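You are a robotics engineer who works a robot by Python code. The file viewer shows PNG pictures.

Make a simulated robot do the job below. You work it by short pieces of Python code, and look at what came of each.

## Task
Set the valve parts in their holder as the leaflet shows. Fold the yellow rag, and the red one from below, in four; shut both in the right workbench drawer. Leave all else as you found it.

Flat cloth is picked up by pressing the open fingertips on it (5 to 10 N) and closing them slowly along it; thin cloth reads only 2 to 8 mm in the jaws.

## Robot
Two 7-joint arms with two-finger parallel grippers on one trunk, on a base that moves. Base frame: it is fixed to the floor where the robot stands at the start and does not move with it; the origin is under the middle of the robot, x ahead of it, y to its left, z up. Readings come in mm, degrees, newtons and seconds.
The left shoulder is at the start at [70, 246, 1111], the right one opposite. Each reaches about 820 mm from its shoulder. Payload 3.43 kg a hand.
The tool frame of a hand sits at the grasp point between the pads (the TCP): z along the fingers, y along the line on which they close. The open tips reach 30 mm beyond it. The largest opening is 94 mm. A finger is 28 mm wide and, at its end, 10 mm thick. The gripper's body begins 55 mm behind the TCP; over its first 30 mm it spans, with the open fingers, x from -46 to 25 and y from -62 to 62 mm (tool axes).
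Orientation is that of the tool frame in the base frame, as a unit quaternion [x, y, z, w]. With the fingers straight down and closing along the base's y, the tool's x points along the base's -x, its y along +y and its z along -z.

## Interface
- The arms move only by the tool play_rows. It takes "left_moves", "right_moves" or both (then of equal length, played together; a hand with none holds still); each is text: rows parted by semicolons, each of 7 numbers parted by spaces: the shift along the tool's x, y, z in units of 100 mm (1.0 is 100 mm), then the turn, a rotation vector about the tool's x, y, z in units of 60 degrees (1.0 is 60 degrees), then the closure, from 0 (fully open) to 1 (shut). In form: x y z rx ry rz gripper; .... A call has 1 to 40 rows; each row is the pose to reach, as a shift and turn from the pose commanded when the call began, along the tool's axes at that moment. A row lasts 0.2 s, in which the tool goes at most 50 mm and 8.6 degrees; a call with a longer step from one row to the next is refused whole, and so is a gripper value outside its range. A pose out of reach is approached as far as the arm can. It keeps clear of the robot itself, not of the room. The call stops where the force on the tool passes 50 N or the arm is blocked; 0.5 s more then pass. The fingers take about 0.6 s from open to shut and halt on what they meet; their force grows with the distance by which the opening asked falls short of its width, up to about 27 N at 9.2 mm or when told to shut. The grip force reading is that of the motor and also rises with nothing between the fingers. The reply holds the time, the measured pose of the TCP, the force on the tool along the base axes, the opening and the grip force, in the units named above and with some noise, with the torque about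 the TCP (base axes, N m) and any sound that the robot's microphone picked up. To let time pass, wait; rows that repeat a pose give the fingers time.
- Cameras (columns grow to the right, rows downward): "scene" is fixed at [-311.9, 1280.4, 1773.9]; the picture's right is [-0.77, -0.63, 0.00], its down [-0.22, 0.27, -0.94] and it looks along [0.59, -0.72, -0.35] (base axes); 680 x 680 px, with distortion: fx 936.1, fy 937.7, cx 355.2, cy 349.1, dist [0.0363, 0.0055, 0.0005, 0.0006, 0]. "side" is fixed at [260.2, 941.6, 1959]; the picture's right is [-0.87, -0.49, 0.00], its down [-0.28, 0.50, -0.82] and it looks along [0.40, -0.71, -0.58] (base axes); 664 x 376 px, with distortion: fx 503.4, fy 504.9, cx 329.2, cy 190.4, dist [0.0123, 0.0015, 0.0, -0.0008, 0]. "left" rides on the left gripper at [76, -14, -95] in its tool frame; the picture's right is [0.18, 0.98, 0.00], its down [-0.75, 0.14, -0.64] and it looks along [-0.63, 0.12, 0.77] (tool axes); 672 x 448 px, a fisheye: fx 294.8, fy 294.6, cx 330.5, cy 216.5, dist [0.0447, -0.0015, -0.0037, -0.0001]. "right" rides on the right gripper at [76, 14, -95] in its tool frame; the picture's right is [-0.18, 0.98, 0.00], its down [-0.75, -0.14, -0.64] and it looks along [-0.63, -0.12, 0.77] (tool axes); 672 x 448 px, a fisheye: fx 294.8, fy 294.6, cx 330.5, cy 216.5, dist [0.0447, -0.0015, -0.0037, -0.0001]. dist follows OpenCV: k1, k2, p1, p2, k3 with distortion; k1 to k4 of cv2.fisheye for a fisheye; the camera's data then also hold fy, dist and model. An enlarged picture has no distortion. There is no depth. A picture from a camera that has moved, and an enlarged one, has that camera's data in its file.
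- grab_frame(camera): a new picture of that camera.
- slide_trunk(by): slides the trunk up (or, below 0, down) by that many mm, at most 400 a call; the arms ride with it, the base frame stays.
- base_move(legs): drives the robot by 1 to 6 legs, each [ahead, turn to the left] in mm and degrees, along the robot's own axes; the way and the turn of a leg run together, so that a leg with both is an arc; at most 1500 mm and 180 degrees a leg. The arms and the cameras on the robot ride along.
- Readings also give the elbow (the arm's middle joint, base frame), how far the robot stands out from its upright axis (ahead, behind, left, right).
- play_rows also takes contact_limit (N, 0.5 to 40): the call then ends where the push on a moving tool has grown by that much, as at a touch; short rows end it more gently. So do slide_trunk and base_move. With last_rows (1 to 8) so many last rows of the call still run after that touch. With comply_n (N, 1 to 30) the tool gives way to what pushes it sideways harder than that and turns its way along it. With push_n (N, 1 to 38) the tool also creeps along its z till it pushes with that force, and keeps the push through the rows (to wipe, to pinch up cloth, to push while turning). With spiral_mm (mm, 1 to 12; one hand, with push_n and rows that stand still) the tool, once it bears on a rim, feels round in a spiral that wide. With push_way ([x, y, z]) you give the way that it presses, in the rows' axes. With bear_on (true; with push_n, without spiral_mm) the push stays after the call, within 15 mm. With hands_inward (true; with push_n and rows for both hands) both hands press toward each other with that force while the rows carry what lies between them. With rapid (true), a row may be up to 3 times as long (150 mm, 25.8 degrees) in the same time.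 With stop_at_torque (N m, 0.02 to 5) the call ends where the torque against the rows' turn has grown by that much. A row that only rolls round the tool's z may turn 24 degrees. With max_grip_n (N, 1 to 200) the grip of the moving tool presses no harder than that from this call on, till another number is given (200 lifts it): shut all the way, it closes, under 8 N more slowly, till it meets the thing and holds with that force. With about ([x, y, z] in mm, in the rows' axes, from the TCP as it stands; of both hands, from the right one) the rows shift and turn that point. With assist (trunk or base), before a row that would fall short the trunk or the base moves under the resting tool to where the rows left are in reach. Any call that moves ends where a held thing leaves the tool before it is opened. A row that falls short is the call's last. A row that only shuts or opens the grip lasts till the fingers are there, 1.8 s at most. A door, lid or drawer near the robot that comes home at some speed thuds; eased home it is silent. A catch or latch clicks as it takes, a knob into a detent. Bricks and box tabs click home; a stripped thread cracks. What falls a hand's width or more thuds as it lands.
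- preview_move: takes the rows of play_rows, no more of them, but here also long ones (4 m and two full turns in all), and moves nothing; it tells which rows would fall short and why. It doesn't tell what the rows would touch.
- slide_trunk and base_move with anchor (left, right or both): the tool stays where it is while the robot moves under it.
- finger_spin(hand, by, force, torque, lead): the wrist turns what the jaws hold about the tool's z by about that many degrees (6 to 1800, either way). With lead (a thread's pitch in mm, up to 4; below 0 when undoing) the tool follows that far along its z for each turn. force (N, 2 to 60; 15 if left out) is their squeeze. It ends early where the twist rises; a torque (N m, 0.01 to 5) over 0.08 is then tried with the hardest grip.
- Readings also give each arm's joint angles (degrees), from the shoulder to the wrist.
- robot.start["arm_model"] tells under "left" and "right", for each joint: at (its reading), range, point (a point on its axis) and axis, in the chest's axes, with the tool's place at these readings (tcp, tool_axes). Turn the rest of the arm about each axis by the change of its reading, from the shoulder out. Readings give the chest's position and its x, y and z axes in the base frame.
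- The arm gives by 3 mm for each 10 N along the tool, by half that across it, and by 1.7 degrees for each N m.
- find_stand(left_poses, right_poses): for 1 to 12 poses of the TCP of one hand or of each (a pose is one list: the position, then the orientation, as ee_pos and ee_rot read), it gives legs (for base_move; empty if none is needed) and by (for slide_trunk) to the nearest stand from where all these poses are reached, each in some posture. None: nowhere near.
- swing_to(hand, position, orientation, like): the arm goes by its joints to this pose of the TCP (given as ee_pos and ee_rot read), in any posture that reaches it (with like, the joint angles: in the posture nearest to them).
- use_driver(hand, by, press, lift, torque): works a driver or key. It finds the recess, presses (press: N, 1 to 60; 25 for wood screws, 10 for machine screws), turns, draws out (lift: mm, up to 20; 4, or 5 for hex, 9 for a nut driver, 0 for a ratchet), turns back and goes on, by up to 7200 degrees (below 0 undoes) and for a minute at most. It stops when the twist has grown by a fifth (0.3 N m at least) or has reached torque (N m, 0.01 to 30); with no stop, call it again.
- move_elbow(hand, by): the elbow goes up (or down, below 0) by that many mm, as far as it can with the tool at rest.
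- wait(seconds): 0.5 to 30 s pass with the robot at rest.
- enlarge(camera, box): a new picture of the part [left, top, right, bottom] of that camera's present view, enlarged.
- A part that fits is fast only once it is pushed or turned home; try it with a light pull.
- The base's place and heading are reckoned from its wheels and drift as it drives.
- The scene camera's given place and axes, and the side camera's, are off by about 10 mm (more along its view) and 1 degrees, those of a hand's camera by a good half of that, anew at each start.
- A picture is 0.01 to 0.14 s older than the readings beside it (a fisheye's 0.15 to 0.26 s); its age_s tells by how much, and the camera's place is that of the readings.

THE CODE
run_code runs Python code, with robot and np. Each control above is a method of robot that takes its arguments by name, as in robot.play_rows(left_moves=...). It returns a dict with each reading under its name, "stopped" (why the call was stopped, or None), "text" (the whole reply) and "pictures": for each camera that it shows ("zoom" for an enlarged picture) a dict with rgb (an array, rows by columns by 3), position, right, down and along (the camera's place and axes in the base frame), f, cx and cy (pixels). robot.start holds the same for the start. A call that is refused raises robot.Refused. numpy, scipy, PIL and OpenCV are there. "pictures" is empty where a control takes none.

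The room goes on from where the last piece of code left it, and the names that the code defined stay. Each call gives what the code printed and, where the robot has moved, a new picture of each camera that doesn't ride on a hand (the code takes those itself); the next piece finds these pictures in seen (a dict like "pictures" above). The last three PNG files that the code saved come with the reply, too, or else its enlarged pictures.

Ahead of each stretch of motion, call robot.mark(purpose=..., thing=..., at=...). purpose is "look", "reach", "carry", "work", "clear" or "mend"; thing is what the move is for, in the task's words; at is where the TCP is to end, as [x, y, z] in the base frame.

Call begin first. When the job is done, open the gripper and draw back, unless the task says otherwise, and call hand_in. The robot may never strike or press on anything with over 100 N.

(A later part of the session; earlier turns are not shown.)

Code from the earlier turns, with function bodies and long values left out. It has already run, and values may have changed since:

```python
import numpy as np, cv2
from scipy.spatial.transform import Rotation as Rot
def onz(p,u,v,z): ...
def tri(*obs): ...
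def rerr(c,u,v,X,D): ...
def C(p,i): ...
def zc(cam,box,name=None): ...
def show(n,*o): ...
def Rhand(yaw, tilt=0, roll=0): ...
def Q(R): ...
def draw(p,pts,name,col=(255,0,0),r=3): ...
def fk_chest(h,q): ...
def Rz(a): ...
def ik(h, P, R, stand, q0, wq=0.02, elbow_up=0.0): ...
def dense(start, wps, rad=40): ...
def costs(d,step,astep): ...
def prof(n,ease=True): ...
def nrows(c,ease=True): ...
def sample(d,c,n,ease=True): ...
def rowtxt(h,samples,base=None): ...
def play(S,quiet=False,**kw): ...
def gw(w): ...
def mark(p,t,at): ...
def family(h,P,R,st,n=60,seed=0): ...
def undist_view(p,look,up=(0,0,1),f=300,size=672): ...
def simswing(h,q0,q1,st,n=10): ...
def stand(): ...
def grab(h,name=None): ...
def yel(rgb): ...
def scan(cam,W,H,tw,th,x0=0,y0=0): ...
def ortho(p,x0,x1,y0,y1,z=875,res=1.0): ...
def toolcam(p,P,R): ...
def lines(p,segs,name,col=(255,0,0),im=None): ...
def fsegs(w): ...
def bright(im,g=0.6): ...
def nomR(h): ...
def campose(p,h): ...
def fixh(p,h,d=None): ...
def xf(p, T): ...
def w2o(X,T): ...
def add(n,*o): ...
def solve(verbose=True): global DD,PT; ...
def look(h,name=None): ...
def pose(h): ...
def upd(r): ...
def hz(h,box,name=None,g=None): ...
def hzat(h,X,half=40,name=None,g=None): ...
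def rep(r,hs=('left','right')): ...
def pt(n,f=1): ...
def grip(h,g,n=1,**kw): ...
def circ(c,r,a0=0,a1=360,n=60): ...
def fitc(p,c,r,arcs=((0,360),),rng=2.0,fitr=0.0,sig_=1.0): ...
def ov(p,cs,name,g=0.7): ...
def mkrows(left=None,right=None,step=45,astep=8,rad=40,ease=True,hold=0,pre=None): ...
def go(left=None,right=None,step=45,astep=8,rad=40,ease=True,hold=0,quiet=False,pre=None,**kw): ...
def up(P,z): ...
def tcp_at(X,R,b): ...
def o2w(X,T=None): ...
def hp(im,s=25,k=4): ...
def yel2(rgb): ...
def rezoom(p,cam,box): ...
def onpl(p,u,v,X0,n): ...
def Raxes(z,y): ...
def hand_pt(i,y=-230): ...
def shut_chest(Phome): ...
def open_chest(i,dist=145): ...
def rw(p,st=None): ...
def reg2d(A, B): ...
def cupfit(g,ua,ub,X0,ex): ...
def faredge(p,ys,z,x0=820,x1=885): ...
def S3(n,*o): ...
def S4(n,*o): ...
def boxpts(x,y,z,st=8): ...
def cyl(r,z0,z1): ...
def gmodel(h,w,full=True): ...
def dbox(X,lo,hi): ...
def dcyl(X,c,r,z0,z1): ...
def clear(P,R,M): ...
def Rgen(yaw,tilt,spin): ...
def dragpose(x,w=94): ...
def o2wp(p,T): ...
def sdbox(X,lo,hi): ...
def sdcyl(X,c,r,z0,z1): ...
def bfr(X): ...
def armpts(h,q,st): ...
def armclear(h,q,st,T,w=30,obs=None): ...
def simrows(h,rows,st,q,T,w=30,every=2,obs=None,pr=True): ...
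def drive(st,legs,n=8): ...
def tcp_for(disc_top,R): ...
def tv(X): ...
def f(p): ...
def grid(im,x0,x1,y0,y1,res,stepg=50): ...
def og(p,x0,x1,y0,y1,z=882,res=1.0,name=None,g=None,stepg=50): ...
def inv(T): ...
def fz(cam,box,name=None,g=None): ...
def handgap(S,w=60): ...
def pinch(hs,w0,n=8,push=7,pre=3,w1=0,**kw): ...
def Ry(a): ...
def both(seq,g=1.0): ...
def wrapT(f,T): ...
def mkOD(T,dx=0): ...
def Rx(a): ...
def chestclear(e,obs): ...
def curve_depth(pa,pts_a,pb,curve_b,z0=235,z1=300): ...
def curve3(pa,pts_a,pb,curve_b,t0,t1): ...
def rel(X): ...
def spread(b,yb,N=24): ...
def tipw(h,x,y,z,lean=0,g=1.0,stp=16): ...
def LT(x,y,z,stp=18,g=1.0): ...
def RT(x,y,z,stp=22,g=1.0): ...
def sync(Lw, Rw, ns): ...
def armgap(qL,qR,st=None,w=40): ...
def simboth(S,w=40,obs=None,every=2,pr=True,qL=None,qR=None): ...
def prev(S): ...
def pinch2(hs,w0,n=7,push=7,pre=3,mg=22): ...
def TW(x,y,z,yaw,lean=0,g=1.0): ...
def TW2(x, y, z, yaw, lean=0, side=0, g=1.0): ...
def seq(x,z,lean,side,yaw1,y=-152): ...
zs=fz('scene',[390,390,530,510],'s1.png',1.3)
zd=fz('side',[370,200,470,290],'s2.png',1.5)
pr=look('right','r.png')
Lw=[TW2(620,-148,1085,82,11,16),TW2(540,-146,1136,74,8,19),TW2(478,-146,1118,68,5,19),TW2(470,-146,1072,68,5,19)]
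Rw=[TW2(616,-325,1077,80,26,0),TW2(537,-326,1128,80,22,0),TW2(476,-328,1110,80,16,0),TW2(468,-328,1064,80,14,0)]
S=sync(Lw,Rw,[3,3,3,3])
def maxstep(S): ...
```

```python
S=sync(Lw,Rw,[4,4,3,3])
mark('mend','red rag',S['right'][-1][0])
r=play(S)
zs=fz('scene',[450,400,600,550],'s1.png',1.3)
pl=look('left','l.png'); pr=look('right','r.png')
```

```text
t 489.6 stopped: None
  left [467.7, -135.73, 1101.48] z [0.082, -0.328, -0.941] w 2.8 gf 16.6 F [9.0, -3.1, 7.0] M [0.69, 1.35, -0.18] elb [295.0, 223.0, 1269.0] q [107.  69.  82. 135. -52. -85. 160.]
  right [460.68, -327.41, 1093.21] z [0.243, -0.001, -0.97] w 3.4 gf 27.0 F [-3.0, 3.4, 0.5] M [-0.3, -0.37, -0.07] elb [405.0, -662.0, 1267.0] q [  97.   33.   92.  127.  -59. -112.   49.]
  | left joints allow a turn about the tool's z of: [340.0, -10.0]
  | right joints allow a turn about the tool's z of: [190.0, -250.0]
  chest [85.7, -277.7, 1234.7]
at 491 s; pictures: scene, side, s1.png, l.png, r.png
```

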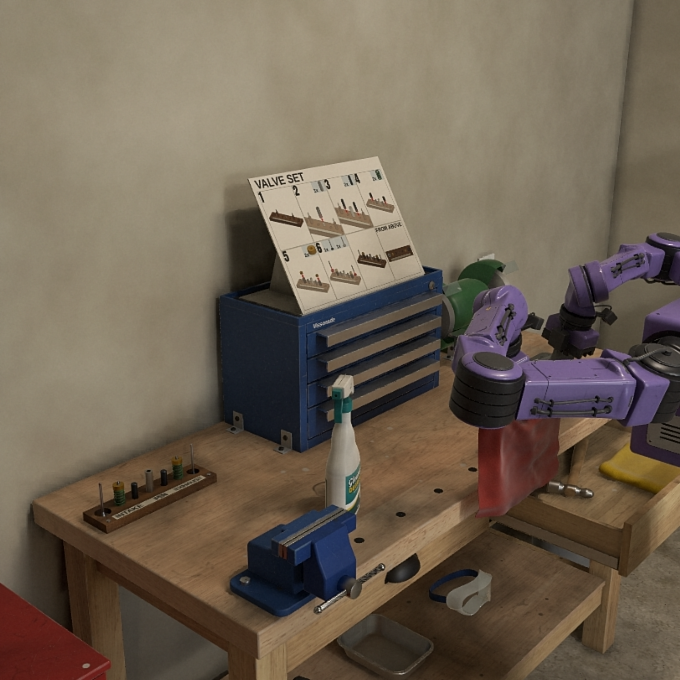

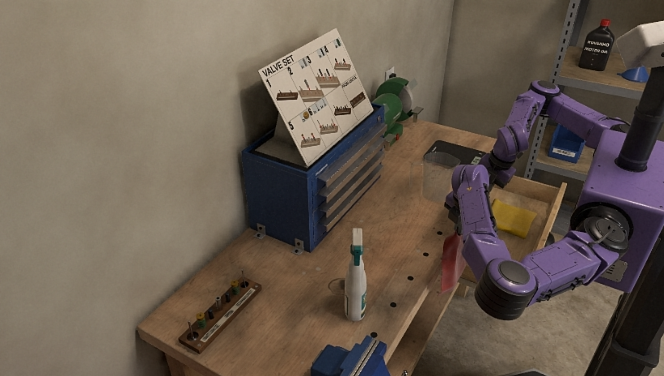

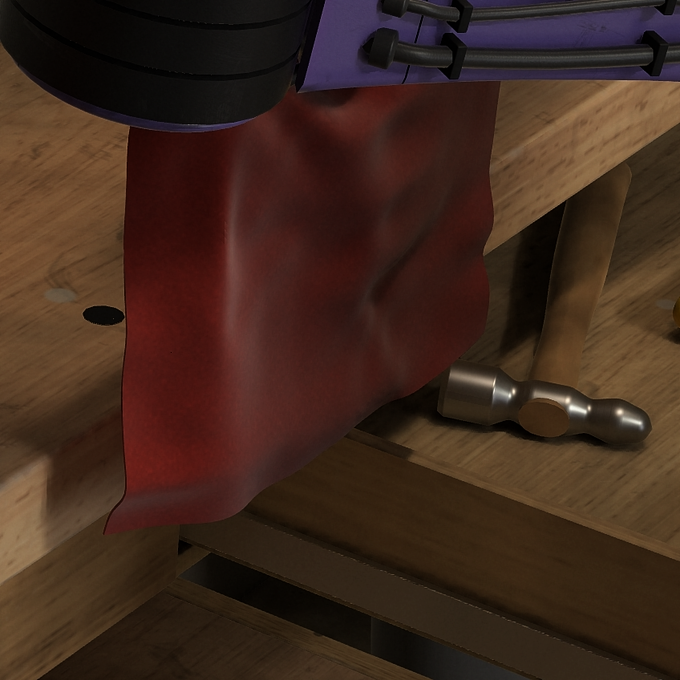

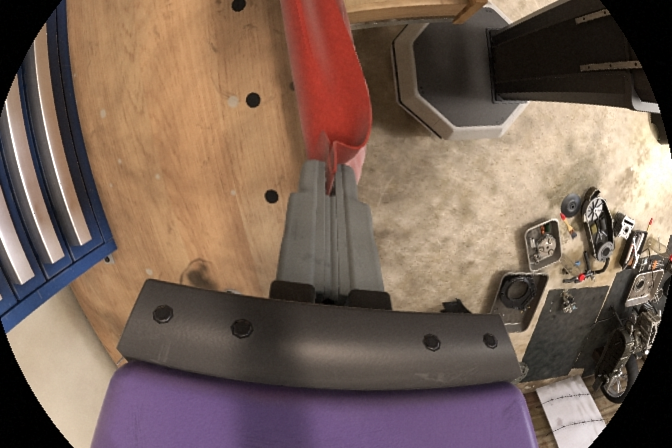

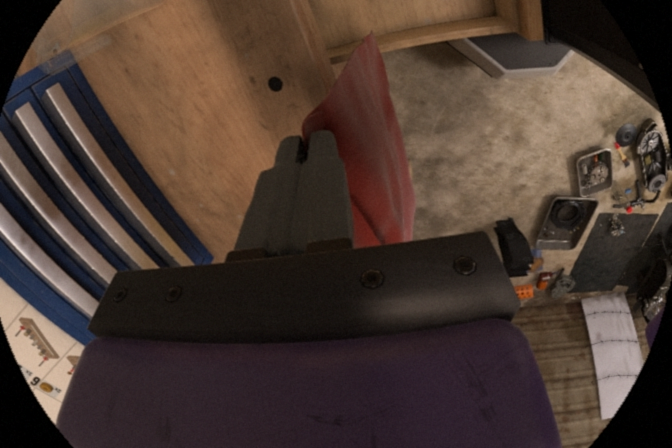

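```python
Lw=[TW2(530,-147,1060,73,7,18),TW2(602,-149,1020,82,11,15),TW2(680,-150,967,90,15,11),TW2(746,-150,921,96,17,8)]
Rw=[TW2(527,-328,1052,80,18,0),TW2(598,-328,1012,78,22,0),TW2(674,-328,960,76,25,0),TW2(738,-328,916,74,26,0)]
S=sync(Lw,Rw,[4,3,4,4])
qL,qR=simboth(S,every=2,w=10); maxstep(S); prev(S)
```

```text
0 [[474, -136, 1101], [467, -327, 1094]] e 0 0 gap 66 (176, 'bottle') (190, 'jug') [107, 68, 82, 134, -53, -85, 160] [97, 33, 92, 126, -60, -112, 49]
2 [[497, -137, 1096], [489, -328, 1089]] e 0 0 gap 66 (165, 'bottle') (174, 'jug') [106, 65, 81, 130, -55, -84, 161] [95, 32, 92, 124, -64, -112, 46]
4 [[535, -138, 1085], [526, -328, 1077]] e 0 0 gap 65 (149, 'bottle') (149, 'jug') [104, 61, 80, 123, -58, -82, 161] [92, 32, 92, 118, -70, -110, 41]
6 [[594, -141, 1050], [584, -328, 1042]] e 0 0 gap 59 (111, 'bottle') (121, 'jug') [100, 53, 78, 112, -66, -77, 164] [86, 30, 92, 109, -82, -104, 33]
8 [[643, -143, 1017], [632, -328, 1008]] e 0 0 gap 55 (81, 'bottle') (82, 'jug') [96, 46, 77, 101, -71, -74, 165] [81, 26, 91, 98, -91, -97, 25]
10 [[684, -145, 987], [673, -328, 979]] e 0 0 gap 53 (61, 'bottle') (47, 'jug') [93, 40, 76, 90, -75, -70, 165] [78, 23, 91, 88, -97, -90, 19]
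12 [[716, -146, 964], [704, -328, 957]] e 0 0 gap 53 (51, 'bottle') (32, 'jug') [90, 34, 76, 80, -76, -68, 164] [77, 19, 91, 78, -100, -85, 13]
14 [[737, -146, 949], [725, -328, 943]] e 0 0 gap 52 (46, 'bottle') (30, 'jug') [88, 30, 76, 73, -76, -67, 162] [75, 16, 91, 71, -102, -81, 10]
left max mm 35.4 max deg 4.1
right max mm 35.3 max deg 1.8
every row is in reach
at 491 s; pictures: scene, side
```

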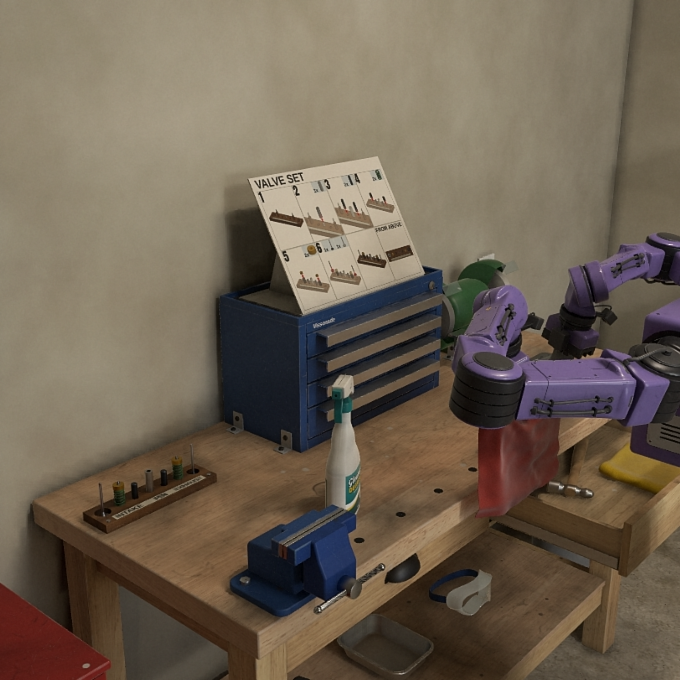

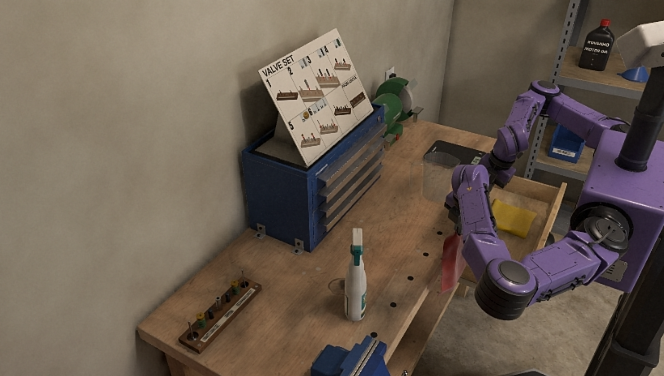

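```python
mark('mend','red rag',S['right'][-1][0])
r=play(S)
zs=fz('scene',[360,390,520,520],'s1.png',1.3)
pl=look('left','l.png'); pr=look('right','r.png')
```

```text
t 494.3 stopped: None
  left [736.8, -145.15, 949.47] z [0.296, -0.128, -0.947] w 2.8 gf 16.8 F [9.8, -4.1, 6.0] M [0.64, 1.64, 0.17] elb [428.0, 82.0, 1217.0] q [ 88.  30.  76.  73. -77. -67. 162.]
  right [724.75, -329.14, 941.87] z [0.432, -0.001, -0.902] w 3.4 gf 27.0 F [-3.2, 1.7, 0.2] M [-0.11, -0.34, 0.02] elb [426.0, -580.0, 1159.0] q [  74.   15.   92.   70. -102.  -82.    9.]
  | left joints allow a turn about the tool's z of: [330.0, -10.0]
  | right joints allow a turn about the tool's z of: [180.0, -180.0]
  chest [85.9, -277.6, 1235.0]
at 494 s; pictures: scene, side, s1.png, l.png, r.png
```

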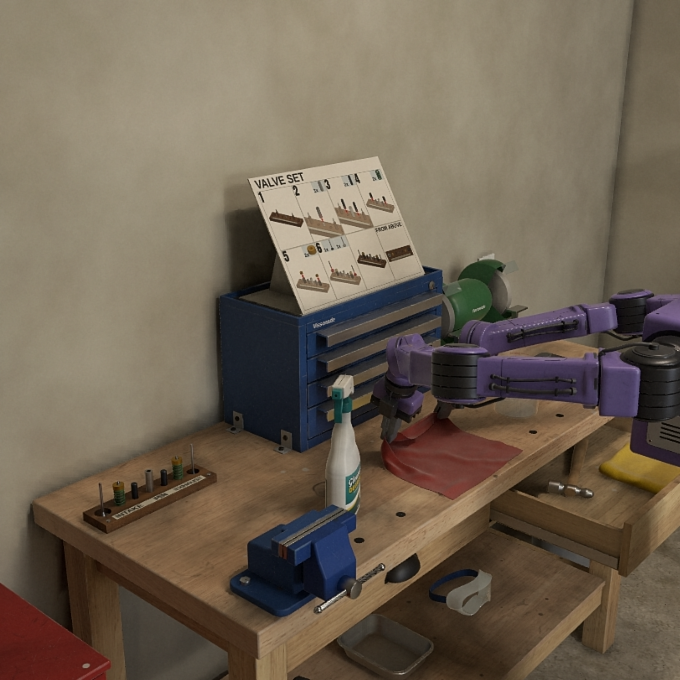

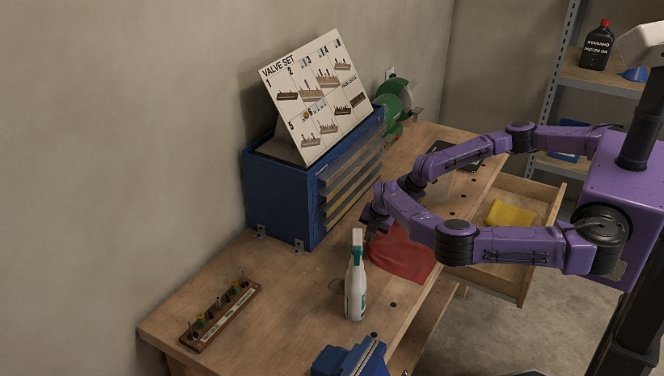

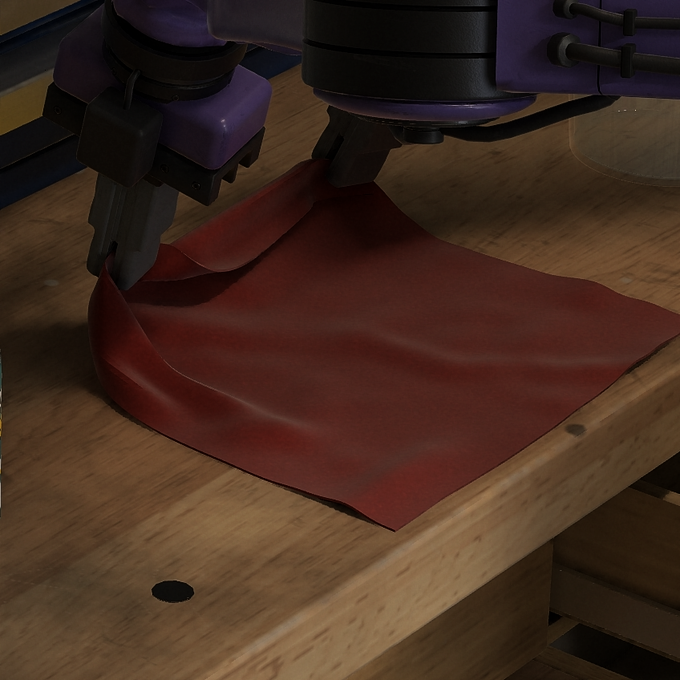

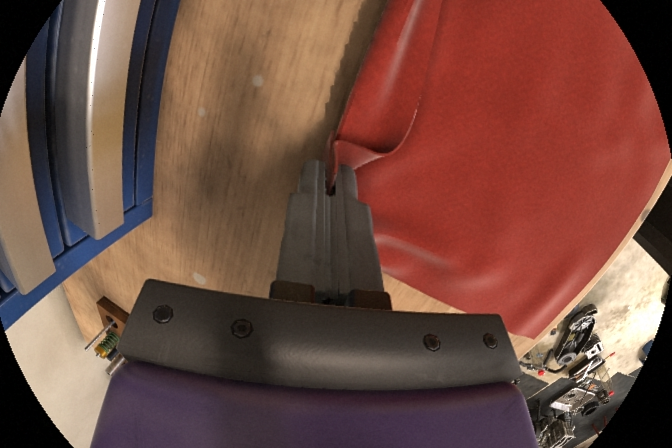

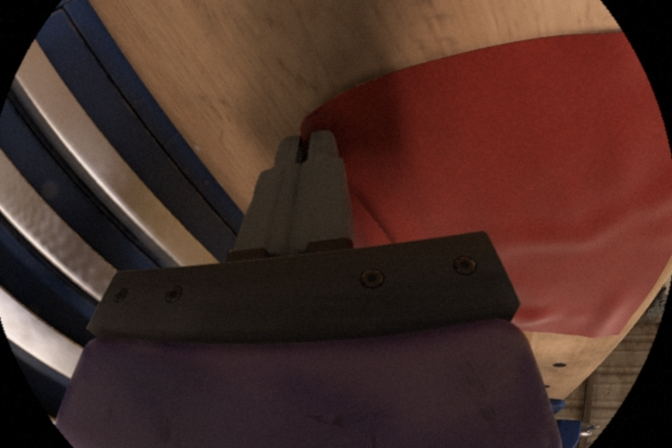

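```python
Pl,Rl=pose('left'); Pr,Rr=pose('right')
S={'left':[(Pl,Rl,gw(w)) for w in (25,50,50,50,50,50)],'right':[(Pr,Rr,g) for g in (1,1,1,gw(25),gw(50),gw(50))]}
mark('mend','red rag',Pr)
r=play(S)
zs=fz('scene',[360,390,530,520],'s1.png',1.3)
pl=look('left','l.png'); pr=look('right','r.png')
```

```text
t 496.5 stopped: None
  left [737.05, -145.22, 949.24] z [0.296, -0.126, -0.947] w 49.7 gf 0.1 F [10.0, -3.3, 6.4] M [0.67, 1.67, 0.19] elb [428.0, 82.0, 1217.0] q [ 88.  30.  76.  73. -77. -67. 163.]
  right [724.31, -328.81, 941.56] z [0.438, 0.003, -0.899] w 50.4 gf 0.1 F [-2.9, 0.3, 0.3] M [-0.04, -0.31, 0.0] elb [425.0, -581.0, 1159.0] q [  74.   16.   92.   71. -103.  -82.    9.]
  | left joints allow a turn about the tool's z of: [330.0, -10.0]
  | right joints allow a turn about the tool's z of: [180.0, -180.0]
  chest [86.0, -277.6, 1235.0]
at 497 s; pictures: scene, side, s1.png, l.png, r.png
```

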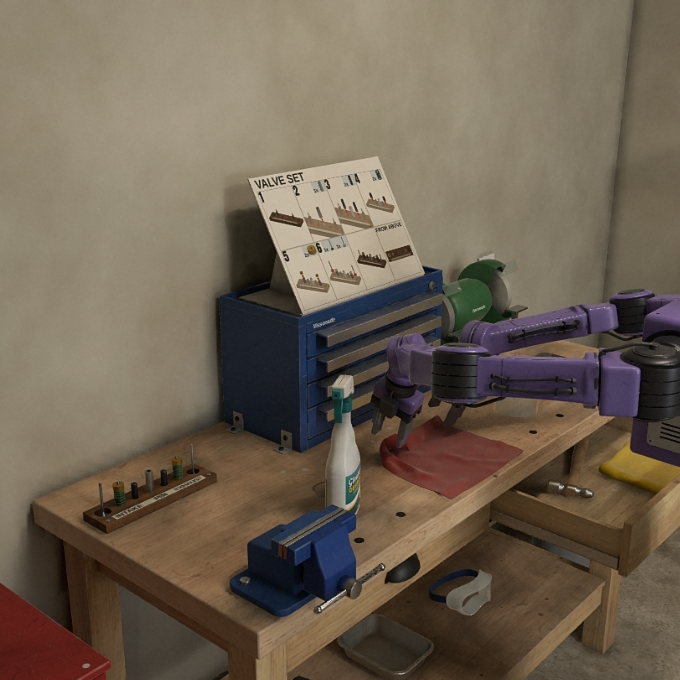

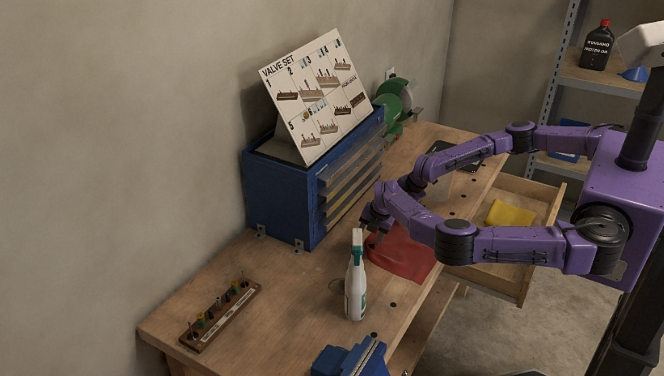

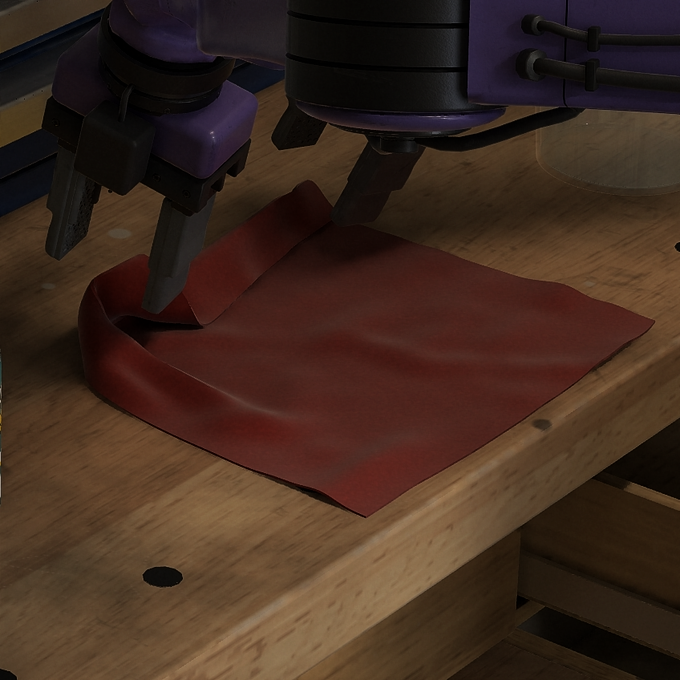

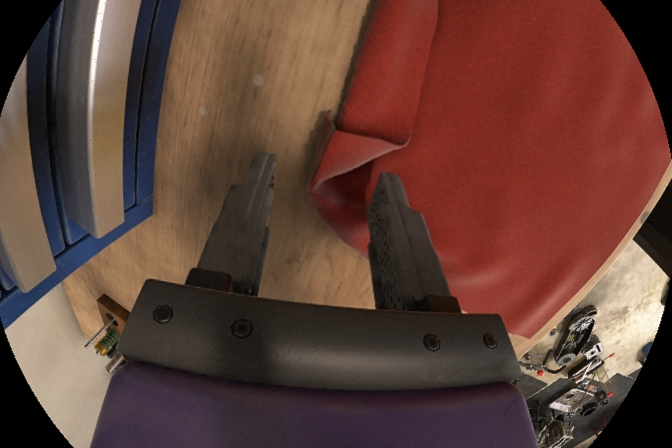

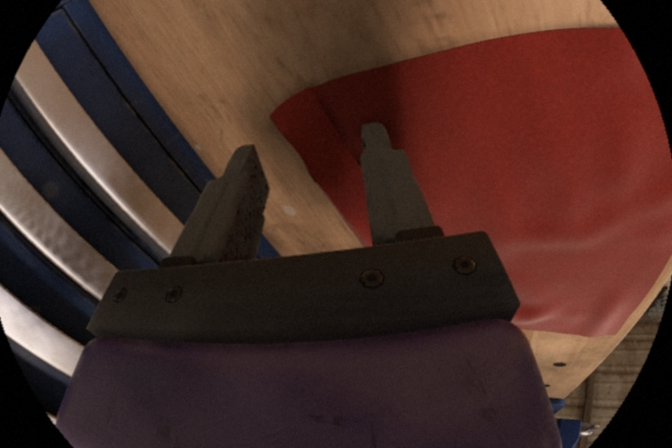

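```python
z1=fz('scene',[370,410,460,480],'s1.png',1.5)
z2=fz('side',[355,218,425,270],'s2.png',1.8)
z3=hz('left',[280,60,480,280],'lz.png',1.0)
print(pose('left'),pose('right'))
```

```text
(array([ 737.1, -145.2,  949.2]), array([[ 0.1, -0.9,  0.3],
       [-1. , -0.1, -0.1],
       [ 0.2, -0.3, -0.9]])) (array([ 724.3, -328.8,  941.6]), array([[-0.2, -0.9,  0.4],
       [-1. ,  0.3,  0. ],
       [-0.1, -0.4, -0.9]]))
at 497 s; pictures: s1.png, s2.png, lz.png
```

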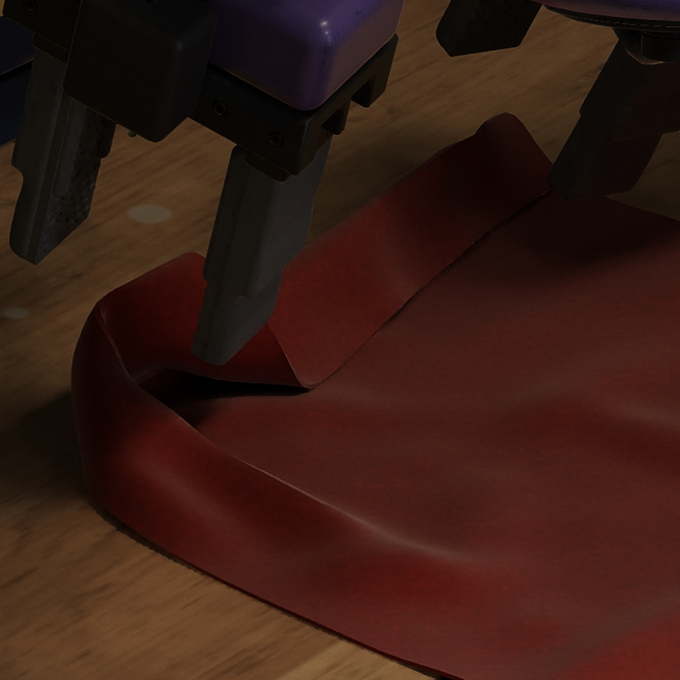

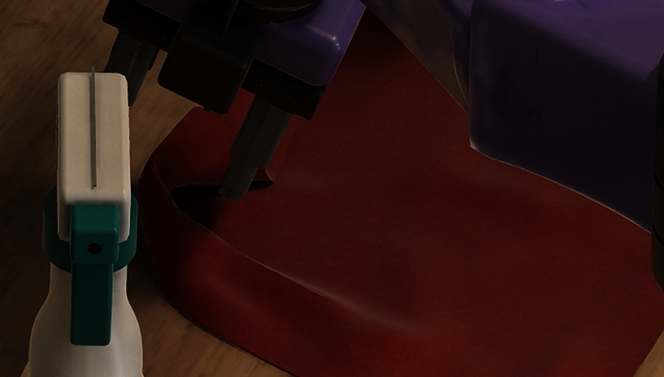

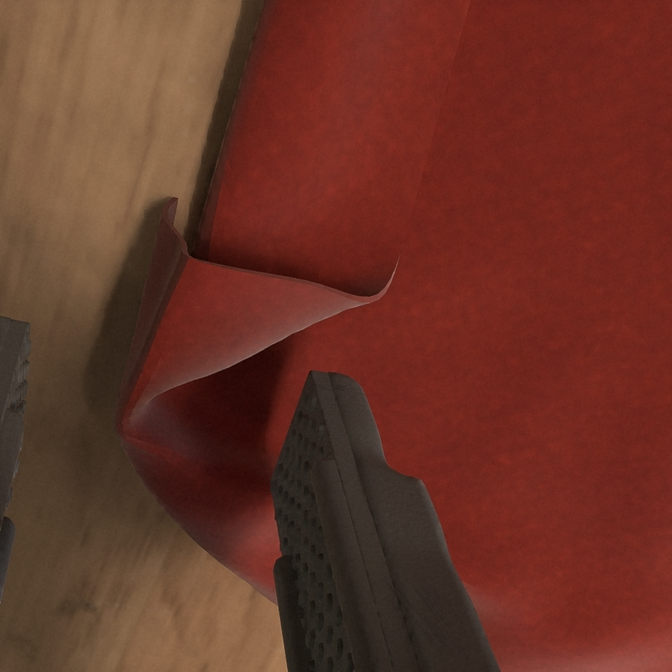

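```python
pl=look('left'); pr=look('right')
za=hz('left',[440,100,672,360]); zb=hz('right',[440,10,672,345])
og(pl,490,810,-400,-50,z=880,res=0.5,name='a.png',g=1.0,stepg=50)
og(pr,490,810,-400,-50,z=880,res=0.5,name='b.png',g=1.2,stepg=50)
zs=fz('scene',[370,390,530,520]); og(zs,490,810,-400,-50,z=880,res=0.5,name='c.png',g=1.4,stepg=50)
```

```text
at 497 s; pictures: a.png, b.png, c.png
```

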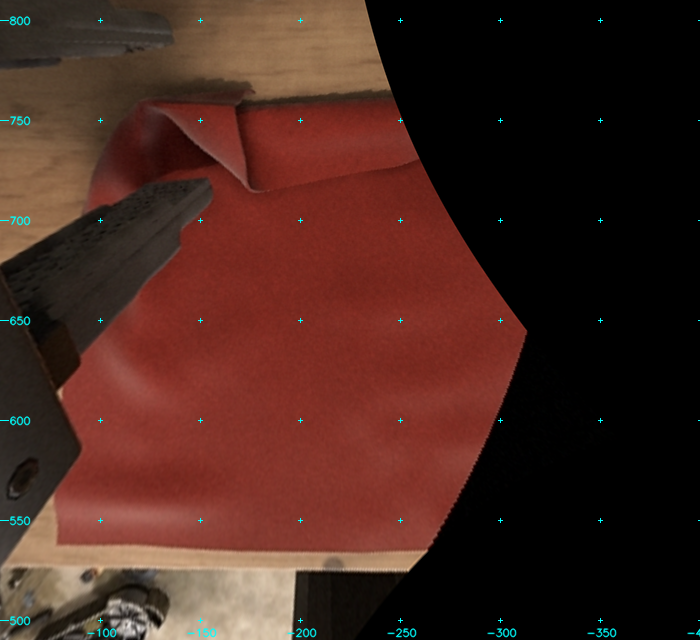

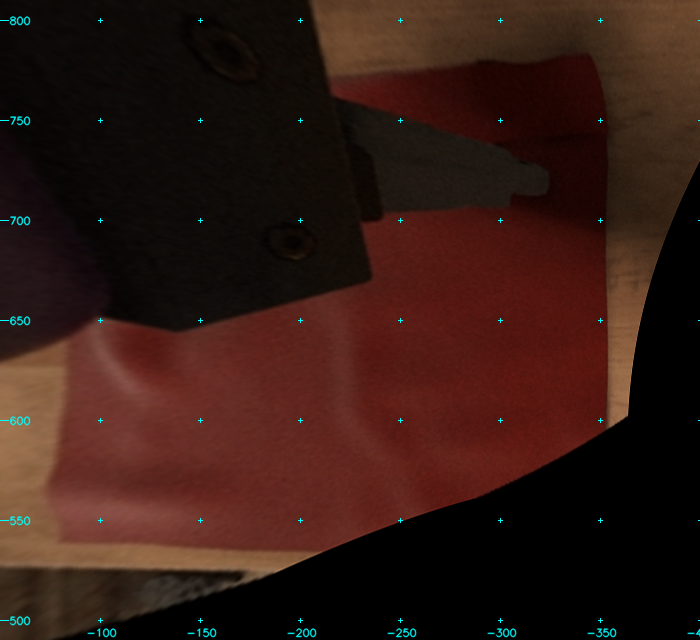

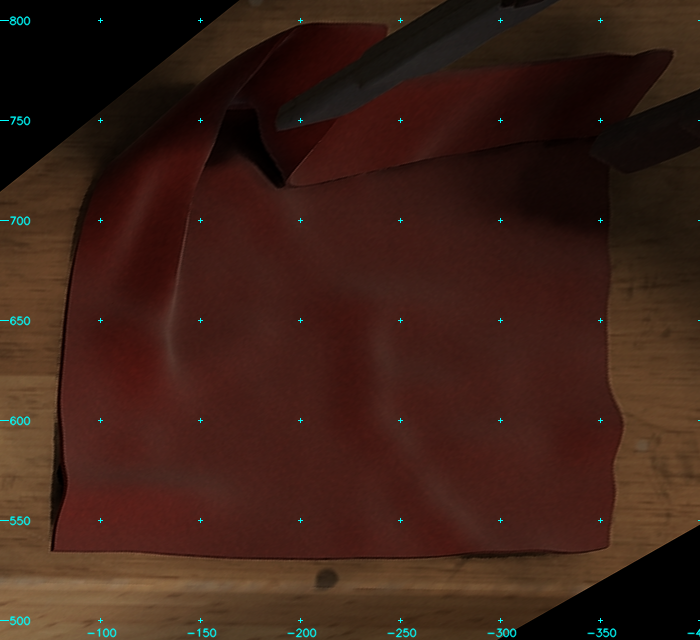

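```python
def rowtxt(h,samples,base=None):
    P0,R0=base or pose(h); o=[]; wp=np.zeros(3)
    for P,R,g in samples:
        s=R0.T@(P-P0)/100; w=np.degrees(Rot.from_matrix(R0.T@R).as_rotvec()); n=np.linalg.norm(w)
        if n>90:
            w2=w*(1-360/n)
            if np.linalg.norm(w2-wp)<np.linalg.norm(w-wp): w=w2
        wp=w
        o.append(' '.join('%.5f'%v for v in [*s,*(w/60),min(max(g,0),1)]))
    return '; '.join(o)
g52=gw(52)
N=25
u=np.arange(1,N+1)/N; u=0.9*u+0.1*(3*u**2-2*u**3)
from scipy.interpolate import PchipInterpolator as PC
fl=PC([0,0.15,0.5,0.8,1],np.array([[746,-149,921],[735,-148,940],[695,-144,940],[675,-142,920],[672,-142,897.]]))
fr=PC([0,0.2,0.6,1],np.array([[737.5,-328.7,914.6],[725,-326,928],[685,-317,922],[672,-314,897.]]))
S={'left':[],'right':[]}
for v in u:
    k=max(0,1-v/0.6)
    S['left'].append(TW2(*fl(v),96-186.5*v,17*k,8*k,g52))
    k2=max(0,1-v/0.9)
    S['right'].append(TW2(*fr(v),74+15.5*(1-k2),26*k2,0,g52))
maxstep(S); qL,qR=simboth(S,every=3,w=52); prev(S)
```

```text
left max mm 6.8 max deg 8.0
right max mm 4.5 max deg 1.4
0 [[735, -145, 956], [723, -328, 945]] e 0 0 gap 47 (47, 'bottle') (30, 'jug') [88, 30, 77, 73, -75, -69, 156] [75, 16, 92, 71, -101, -83, 9]
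3 [[728, -145, 969], [717, -327, 955]] e 0 0 gap 35 (51, 'bottle') (31, 'jug') [88, 30, 79, 72, -71, -76, 135] [76, 15, 94, 70, -96, -87, 6]
6 [[717, -144, 970], [709, -325, 956]] e 0 0 gap 41 (53, 'bottle') (33, 'jug') [88, 29, 80, 72, -69, -82, 115] [76, 14, 94, 69, -91, -90, 4]
9 [[703, -144, 970], [697, -321, 955]] e 0 0 gap 59 (55, 'bottle') (36, 'jug') [87, 29, 82, 73, -66, -88, 94] [76, 14, 94, 69, -87, -93, 3]
12 [[692, -143, 970], [685, -318, 953]] e 0 0 gap 51 (55, 'bottle') (39, 'jug') [86, 29, 84, 72, -64, -94, 73] [76, 14, 95, 69, -83, -96, 1]
15 [[683, -143, 963], [679, -316, 950]] e 0 0 gap 45 (53, 'bottle') (40, 'jug') [84, 29, 86, 72, -63, -98, 51] [76, 12, 95, 67, -79, -99, -2]
18 [[676, -142, 953], [675, -315, 944]] e 0 0 gap 43 (52, 'bottle') (40, 'jug') [81, 30, 88, 74, -66, -98, 29] [75, 11, 96, 63, -76, -101, -5]
21 [[673, -142, 941], [673, -314, 936]] e 0 0 gap 42 (52, 'bottle') (40, 'jug') [79, 30, 90, 74, -68, -98, 7] [75, 8, 96, 59, -73, -103, -9]
24 [[672, -142, 927], [672, -314, 927]] e 0 0 gap 42 (54, 'bottle') (40, 'jug') [76, 29, 92, 74, -71, -98, -14] [74, 8, 96, 58, -74, -102, -9]
every row is in reach
at 497 s; pictures: scene, side
```

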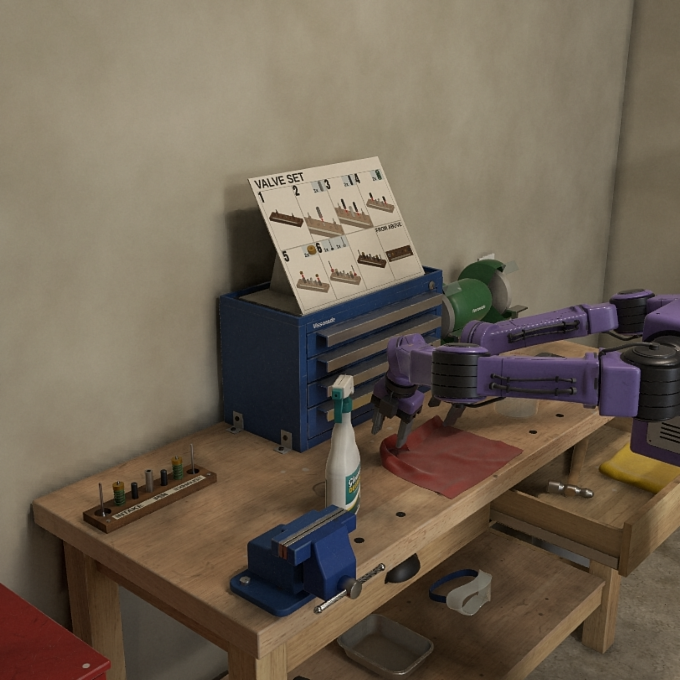

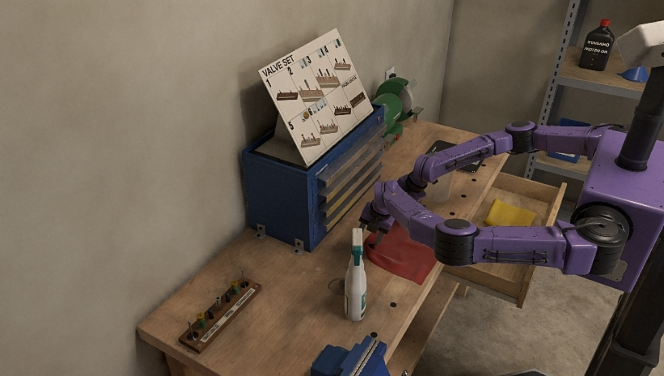

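```python
fl=PC([0,0.15,0.5,0.8,1],np.array([[746,-149,921],[735,-148,940],[695,-144,940],[675,-143,924],[672,-143,903.]]))
fr=PC([0,0.2,0.6,1],np.array([[737.5,-328.7,914.6],[725,-326,928],[685,-317,922],[672,-314,903.]]))
S={'left':[],'right':[]}
for v in u:
    k=max(0,1-v/0.6)
    S['left'].append(TW2(*fl(v),96-186.5*v,17*k,8*k,g52))
    k2=max(0,1-v/0.9)
    S['right'].append(TW2(*fr(v),74+15.5*(1-k2),26*k2,0,g52))
mark('reach','red rag',[672,-314,912])
r=play(S)
pl=look('left','l.png'); pr=look('right','r.png')
zs=fz('scene',[360,390,530,520],'s1.png',1.3)
```

```text
t 502.0 stopped: None
  left [671.88, -142.88, 933.04] z [-0.006, -0.004, -1.0] w 52.7 gf 0.1 F [0.1, -0.2, 0.0] M [0.04, 0.0, -0.01] elb [424.0, 77.0, 1175.0] q [ 77.  29.  91.  74. -69. -99. -14.]
  right [672.48, -314.18, 933.45] z [-0.001, -0.006, -1.0] w 50.4 gf 0.1 F [-3.3, 3.9, 0.5] M [-0.49, -0.41, 0.03] elb [431.0, -542.0, 1160.0] q [  75.    8.   96.   58.  -73. -103.   -9.]
  | left joints allow a turn about the tool's z of: [160.0, -190.0]
  | right joints allow a turn about the tool's z of: [220.0, -160.0]
  chest [86.1, -277.6, 1233.7]
at 502 s; pictures: scene, side, l.png, r.png, s1.png
```

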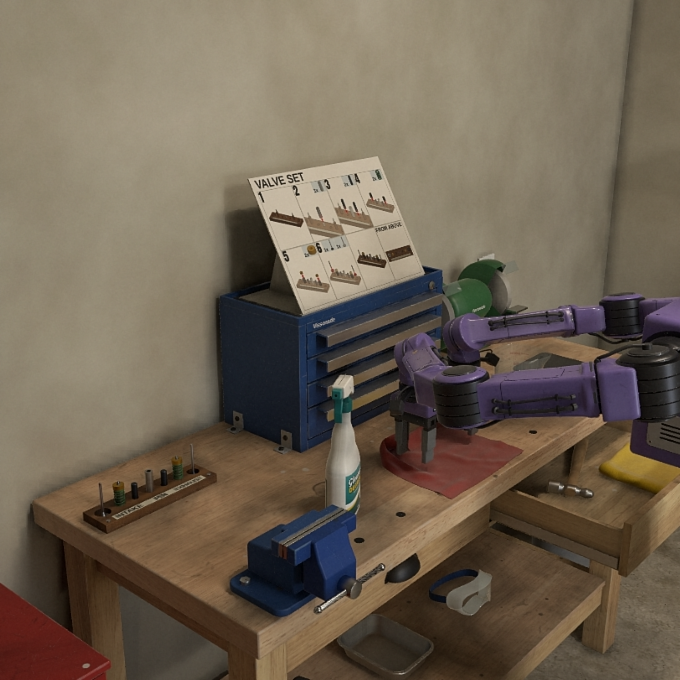

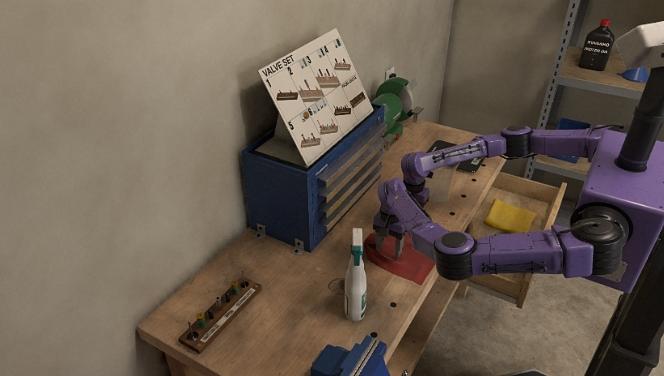

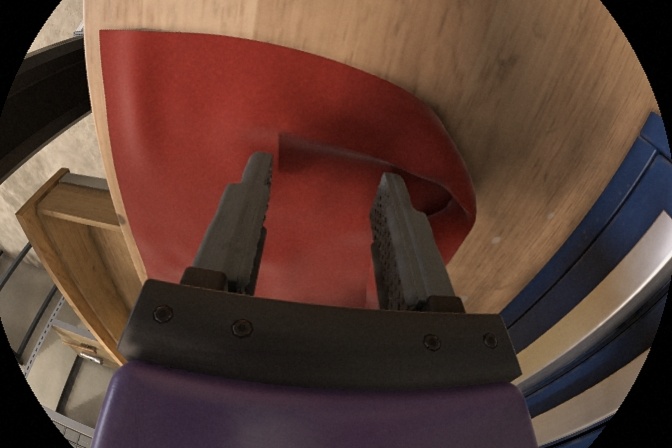

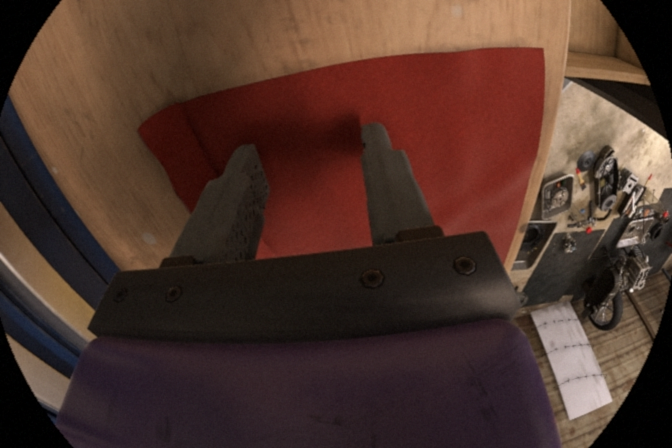

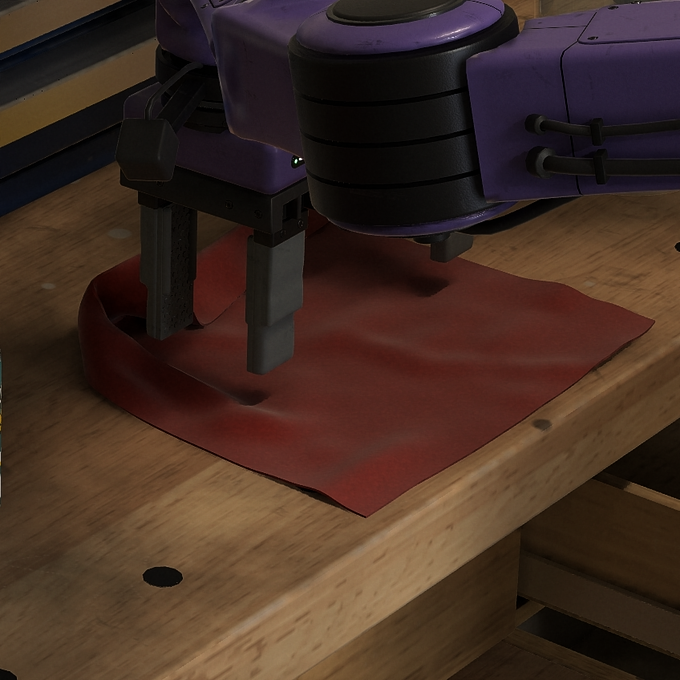

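```python
print('L front corner',onz(pl,100,30,880))
print('L front edge',[np.round(onz(pl,u_,v_,880)) for u_,v_ in ((104,100),(112,160),(128,225))])
print('R front corner',onz(pr,544,48,880))
print('R front edge',[np.round(onz(pr,u_,v_,880)) for u_,v_ in ((544,100),(537,150),(523,205))])
print('R hem end',onz(pr,185,102,883), 'apex',tri((pr,138,130),(z1,503,113)))
print('scene', onz(zs,364,517,880), onz(zs,655,321,880))
hz('right',[120,70,260,210],'rz.png',1.5)
og(pr,500,810,-400,-200,z=880,res=0.4,name='b.png',g=1.2,stepg=20)
og(pl,500,810,-260,-60,z=880,res=0.4,name='a.png',g=1.0,stepg=20)
```

```text
L front corner [539.  -78.8 880. ]
L front edge [array([ 537., -120.,  880.]), array([ 534., -161.,  880.]), array([ 532., -219.,  880.])]
R front corner [ 538.8 -354.5  880. ]
R front edge [array([ 535., -323.,  880.]), array([ 533., -289.,  880.]), array([ 534., -244.,  880.])]
R hem end [ 736.4 -353.1  883. ] apex (array([ 761.3, -350.3,  898.7]), [0.16364336188788156, 0.16364336188799963])
scene [535.4 -75.6 880. ] [ 536.4 -353.6  880. ]
at 502 s; pictures: rz.png, b.png, a.png
```

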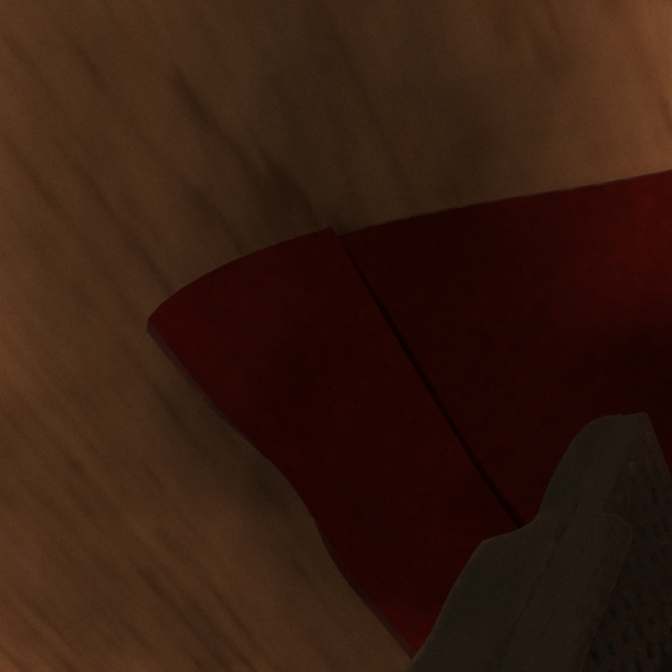

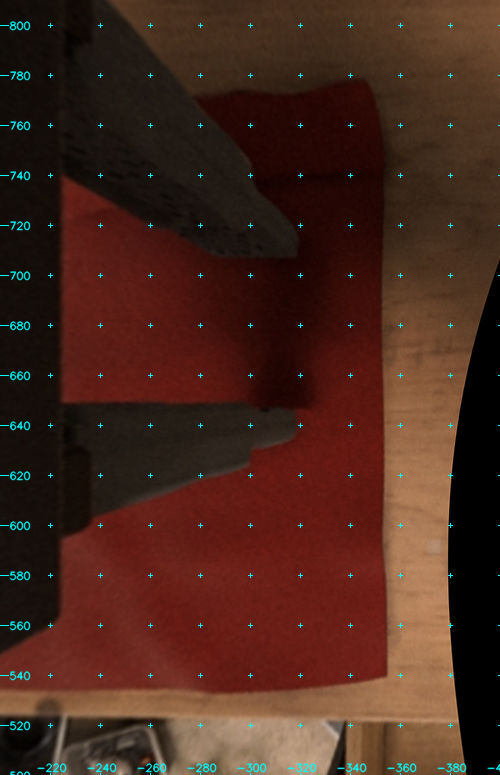

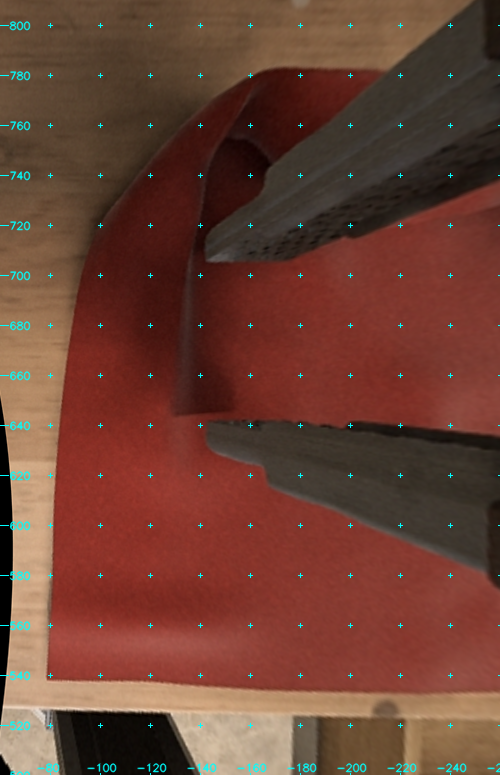

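```python
RLm=Rhand(-90.5); RRm=Rhand(89.5)
mark('work','red rag',[671,-314,912])
zs_=[926,919,915,913,911,909,907,905]
S={'left':[(np.array([671,-147 if i==0 else -149,z],float),RLm,gw(52.7)) for i,z in enumerate(zs_)],
   'right':[(np.array([671,-315,z],float),RRm,gw(50.4)) for z in zs_]}
r=play(S,contact_limit=4)
```

```text
t 504.3 stopped: stopped in row 8 (right hand): the force on the tool changed by as much as was asked; the commanded pose now lies on the row's line, as far along as the tool got
  left [671.25, -149.67, 911.42] z [0.001, 0.001, -1.0] w 52.7 gf 0.0 F [-0.1, -0.4, 0.5] M [0.03, -0.02, -0.01] elb [424.0, 69.0, 1164.0] q [ 74.  28.  92.  72. -72. -96. -15.]
  right [671.11, -314.85, 912.02] z [-0.004, -0.0, -1.0] w 50.4 gf 0.0 F [0.7, 0.3, 0.3] M [-0.02, 0.04, 0.0] elb [429.0, -539.0, 1153.0] q [  73.    7.   94.   56.  -74. -100.  -11.]
  | left joints allow a turn about the tool's z of: [160.0, -190.0]
  | right joints allow a turn about the tool's z of: [190.0, -160.0]
  | stopped in row 8 (right hand): the force on the tool changed by as much as was asked; the commanded pose now lies on the row's line, as far along as the tool got
  chest [85.5, -277.7, 1235.1]
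at 504 s; pictures: scene, side
```

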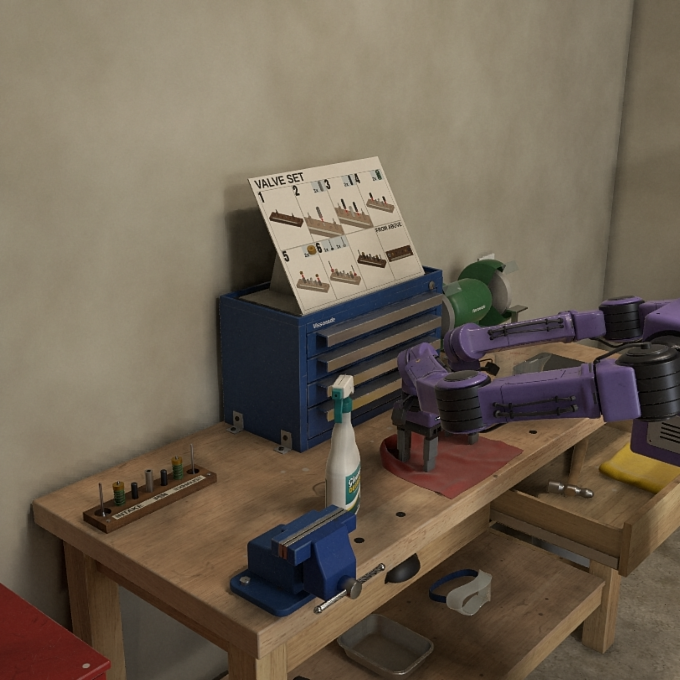

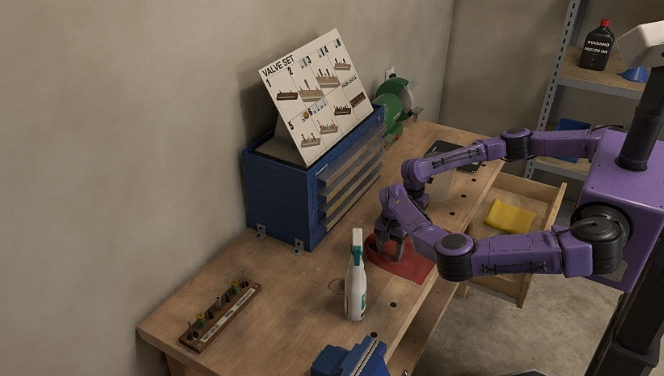

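```python
def pinch3(w0s,n=7,push=7.5,pre=3,mg=22):
    S={}
    for h,w0 in w0s.items():
        P,R=pose(h); S[h]=[(P,R,gw(w0))]*pre+[(P,R,gw(w)) for w in np.linspace(w0,12.5,n+1)[1:]]+[(P,R,1.0)]*2
    return play(S,push_n=push,max_grip_n=mg)
r=pinch3({'left':52.7,'right':50.4})
pl=look('left','l.png'); pr=look('right','r.png')
zs=fz('scene',[360,390,530,520],'s1.png',1.3)
```

```text
t 514.9 stopped: None
  left [669.8, -149.95, 911.16] z [0.004, 0.003, -1.0] w 2.3 gf 26.8 F [0.1, -0.7, 6.9] M [-0.12, 0.01, -0.03] elb [425.0, 69.0, 1166.0] q [ 75.  28.  90.  72. -72. -96. -15.]
  right [669.95, -314.5, 911.63] z [0.003, 0.002, -1.0] w 2.3 gf 27.1 F [-0.3, 1.3, 8.0] M [-0.1, 0.03, 0.0] elb [429.0, -540.0, 1154.0] q [ 74.   7.  94.  56. -74. -98. -12.]
  | left joints allow a turn about the tool's z of: [160.0, -190.0]
  | right joints allow a turn about the tool's z of: [190.0, -160.0]
  chest [83.9, -277.9, 1235.3]
at 515 s; pictures: scene, side, l.png, r.png, s1.png
```

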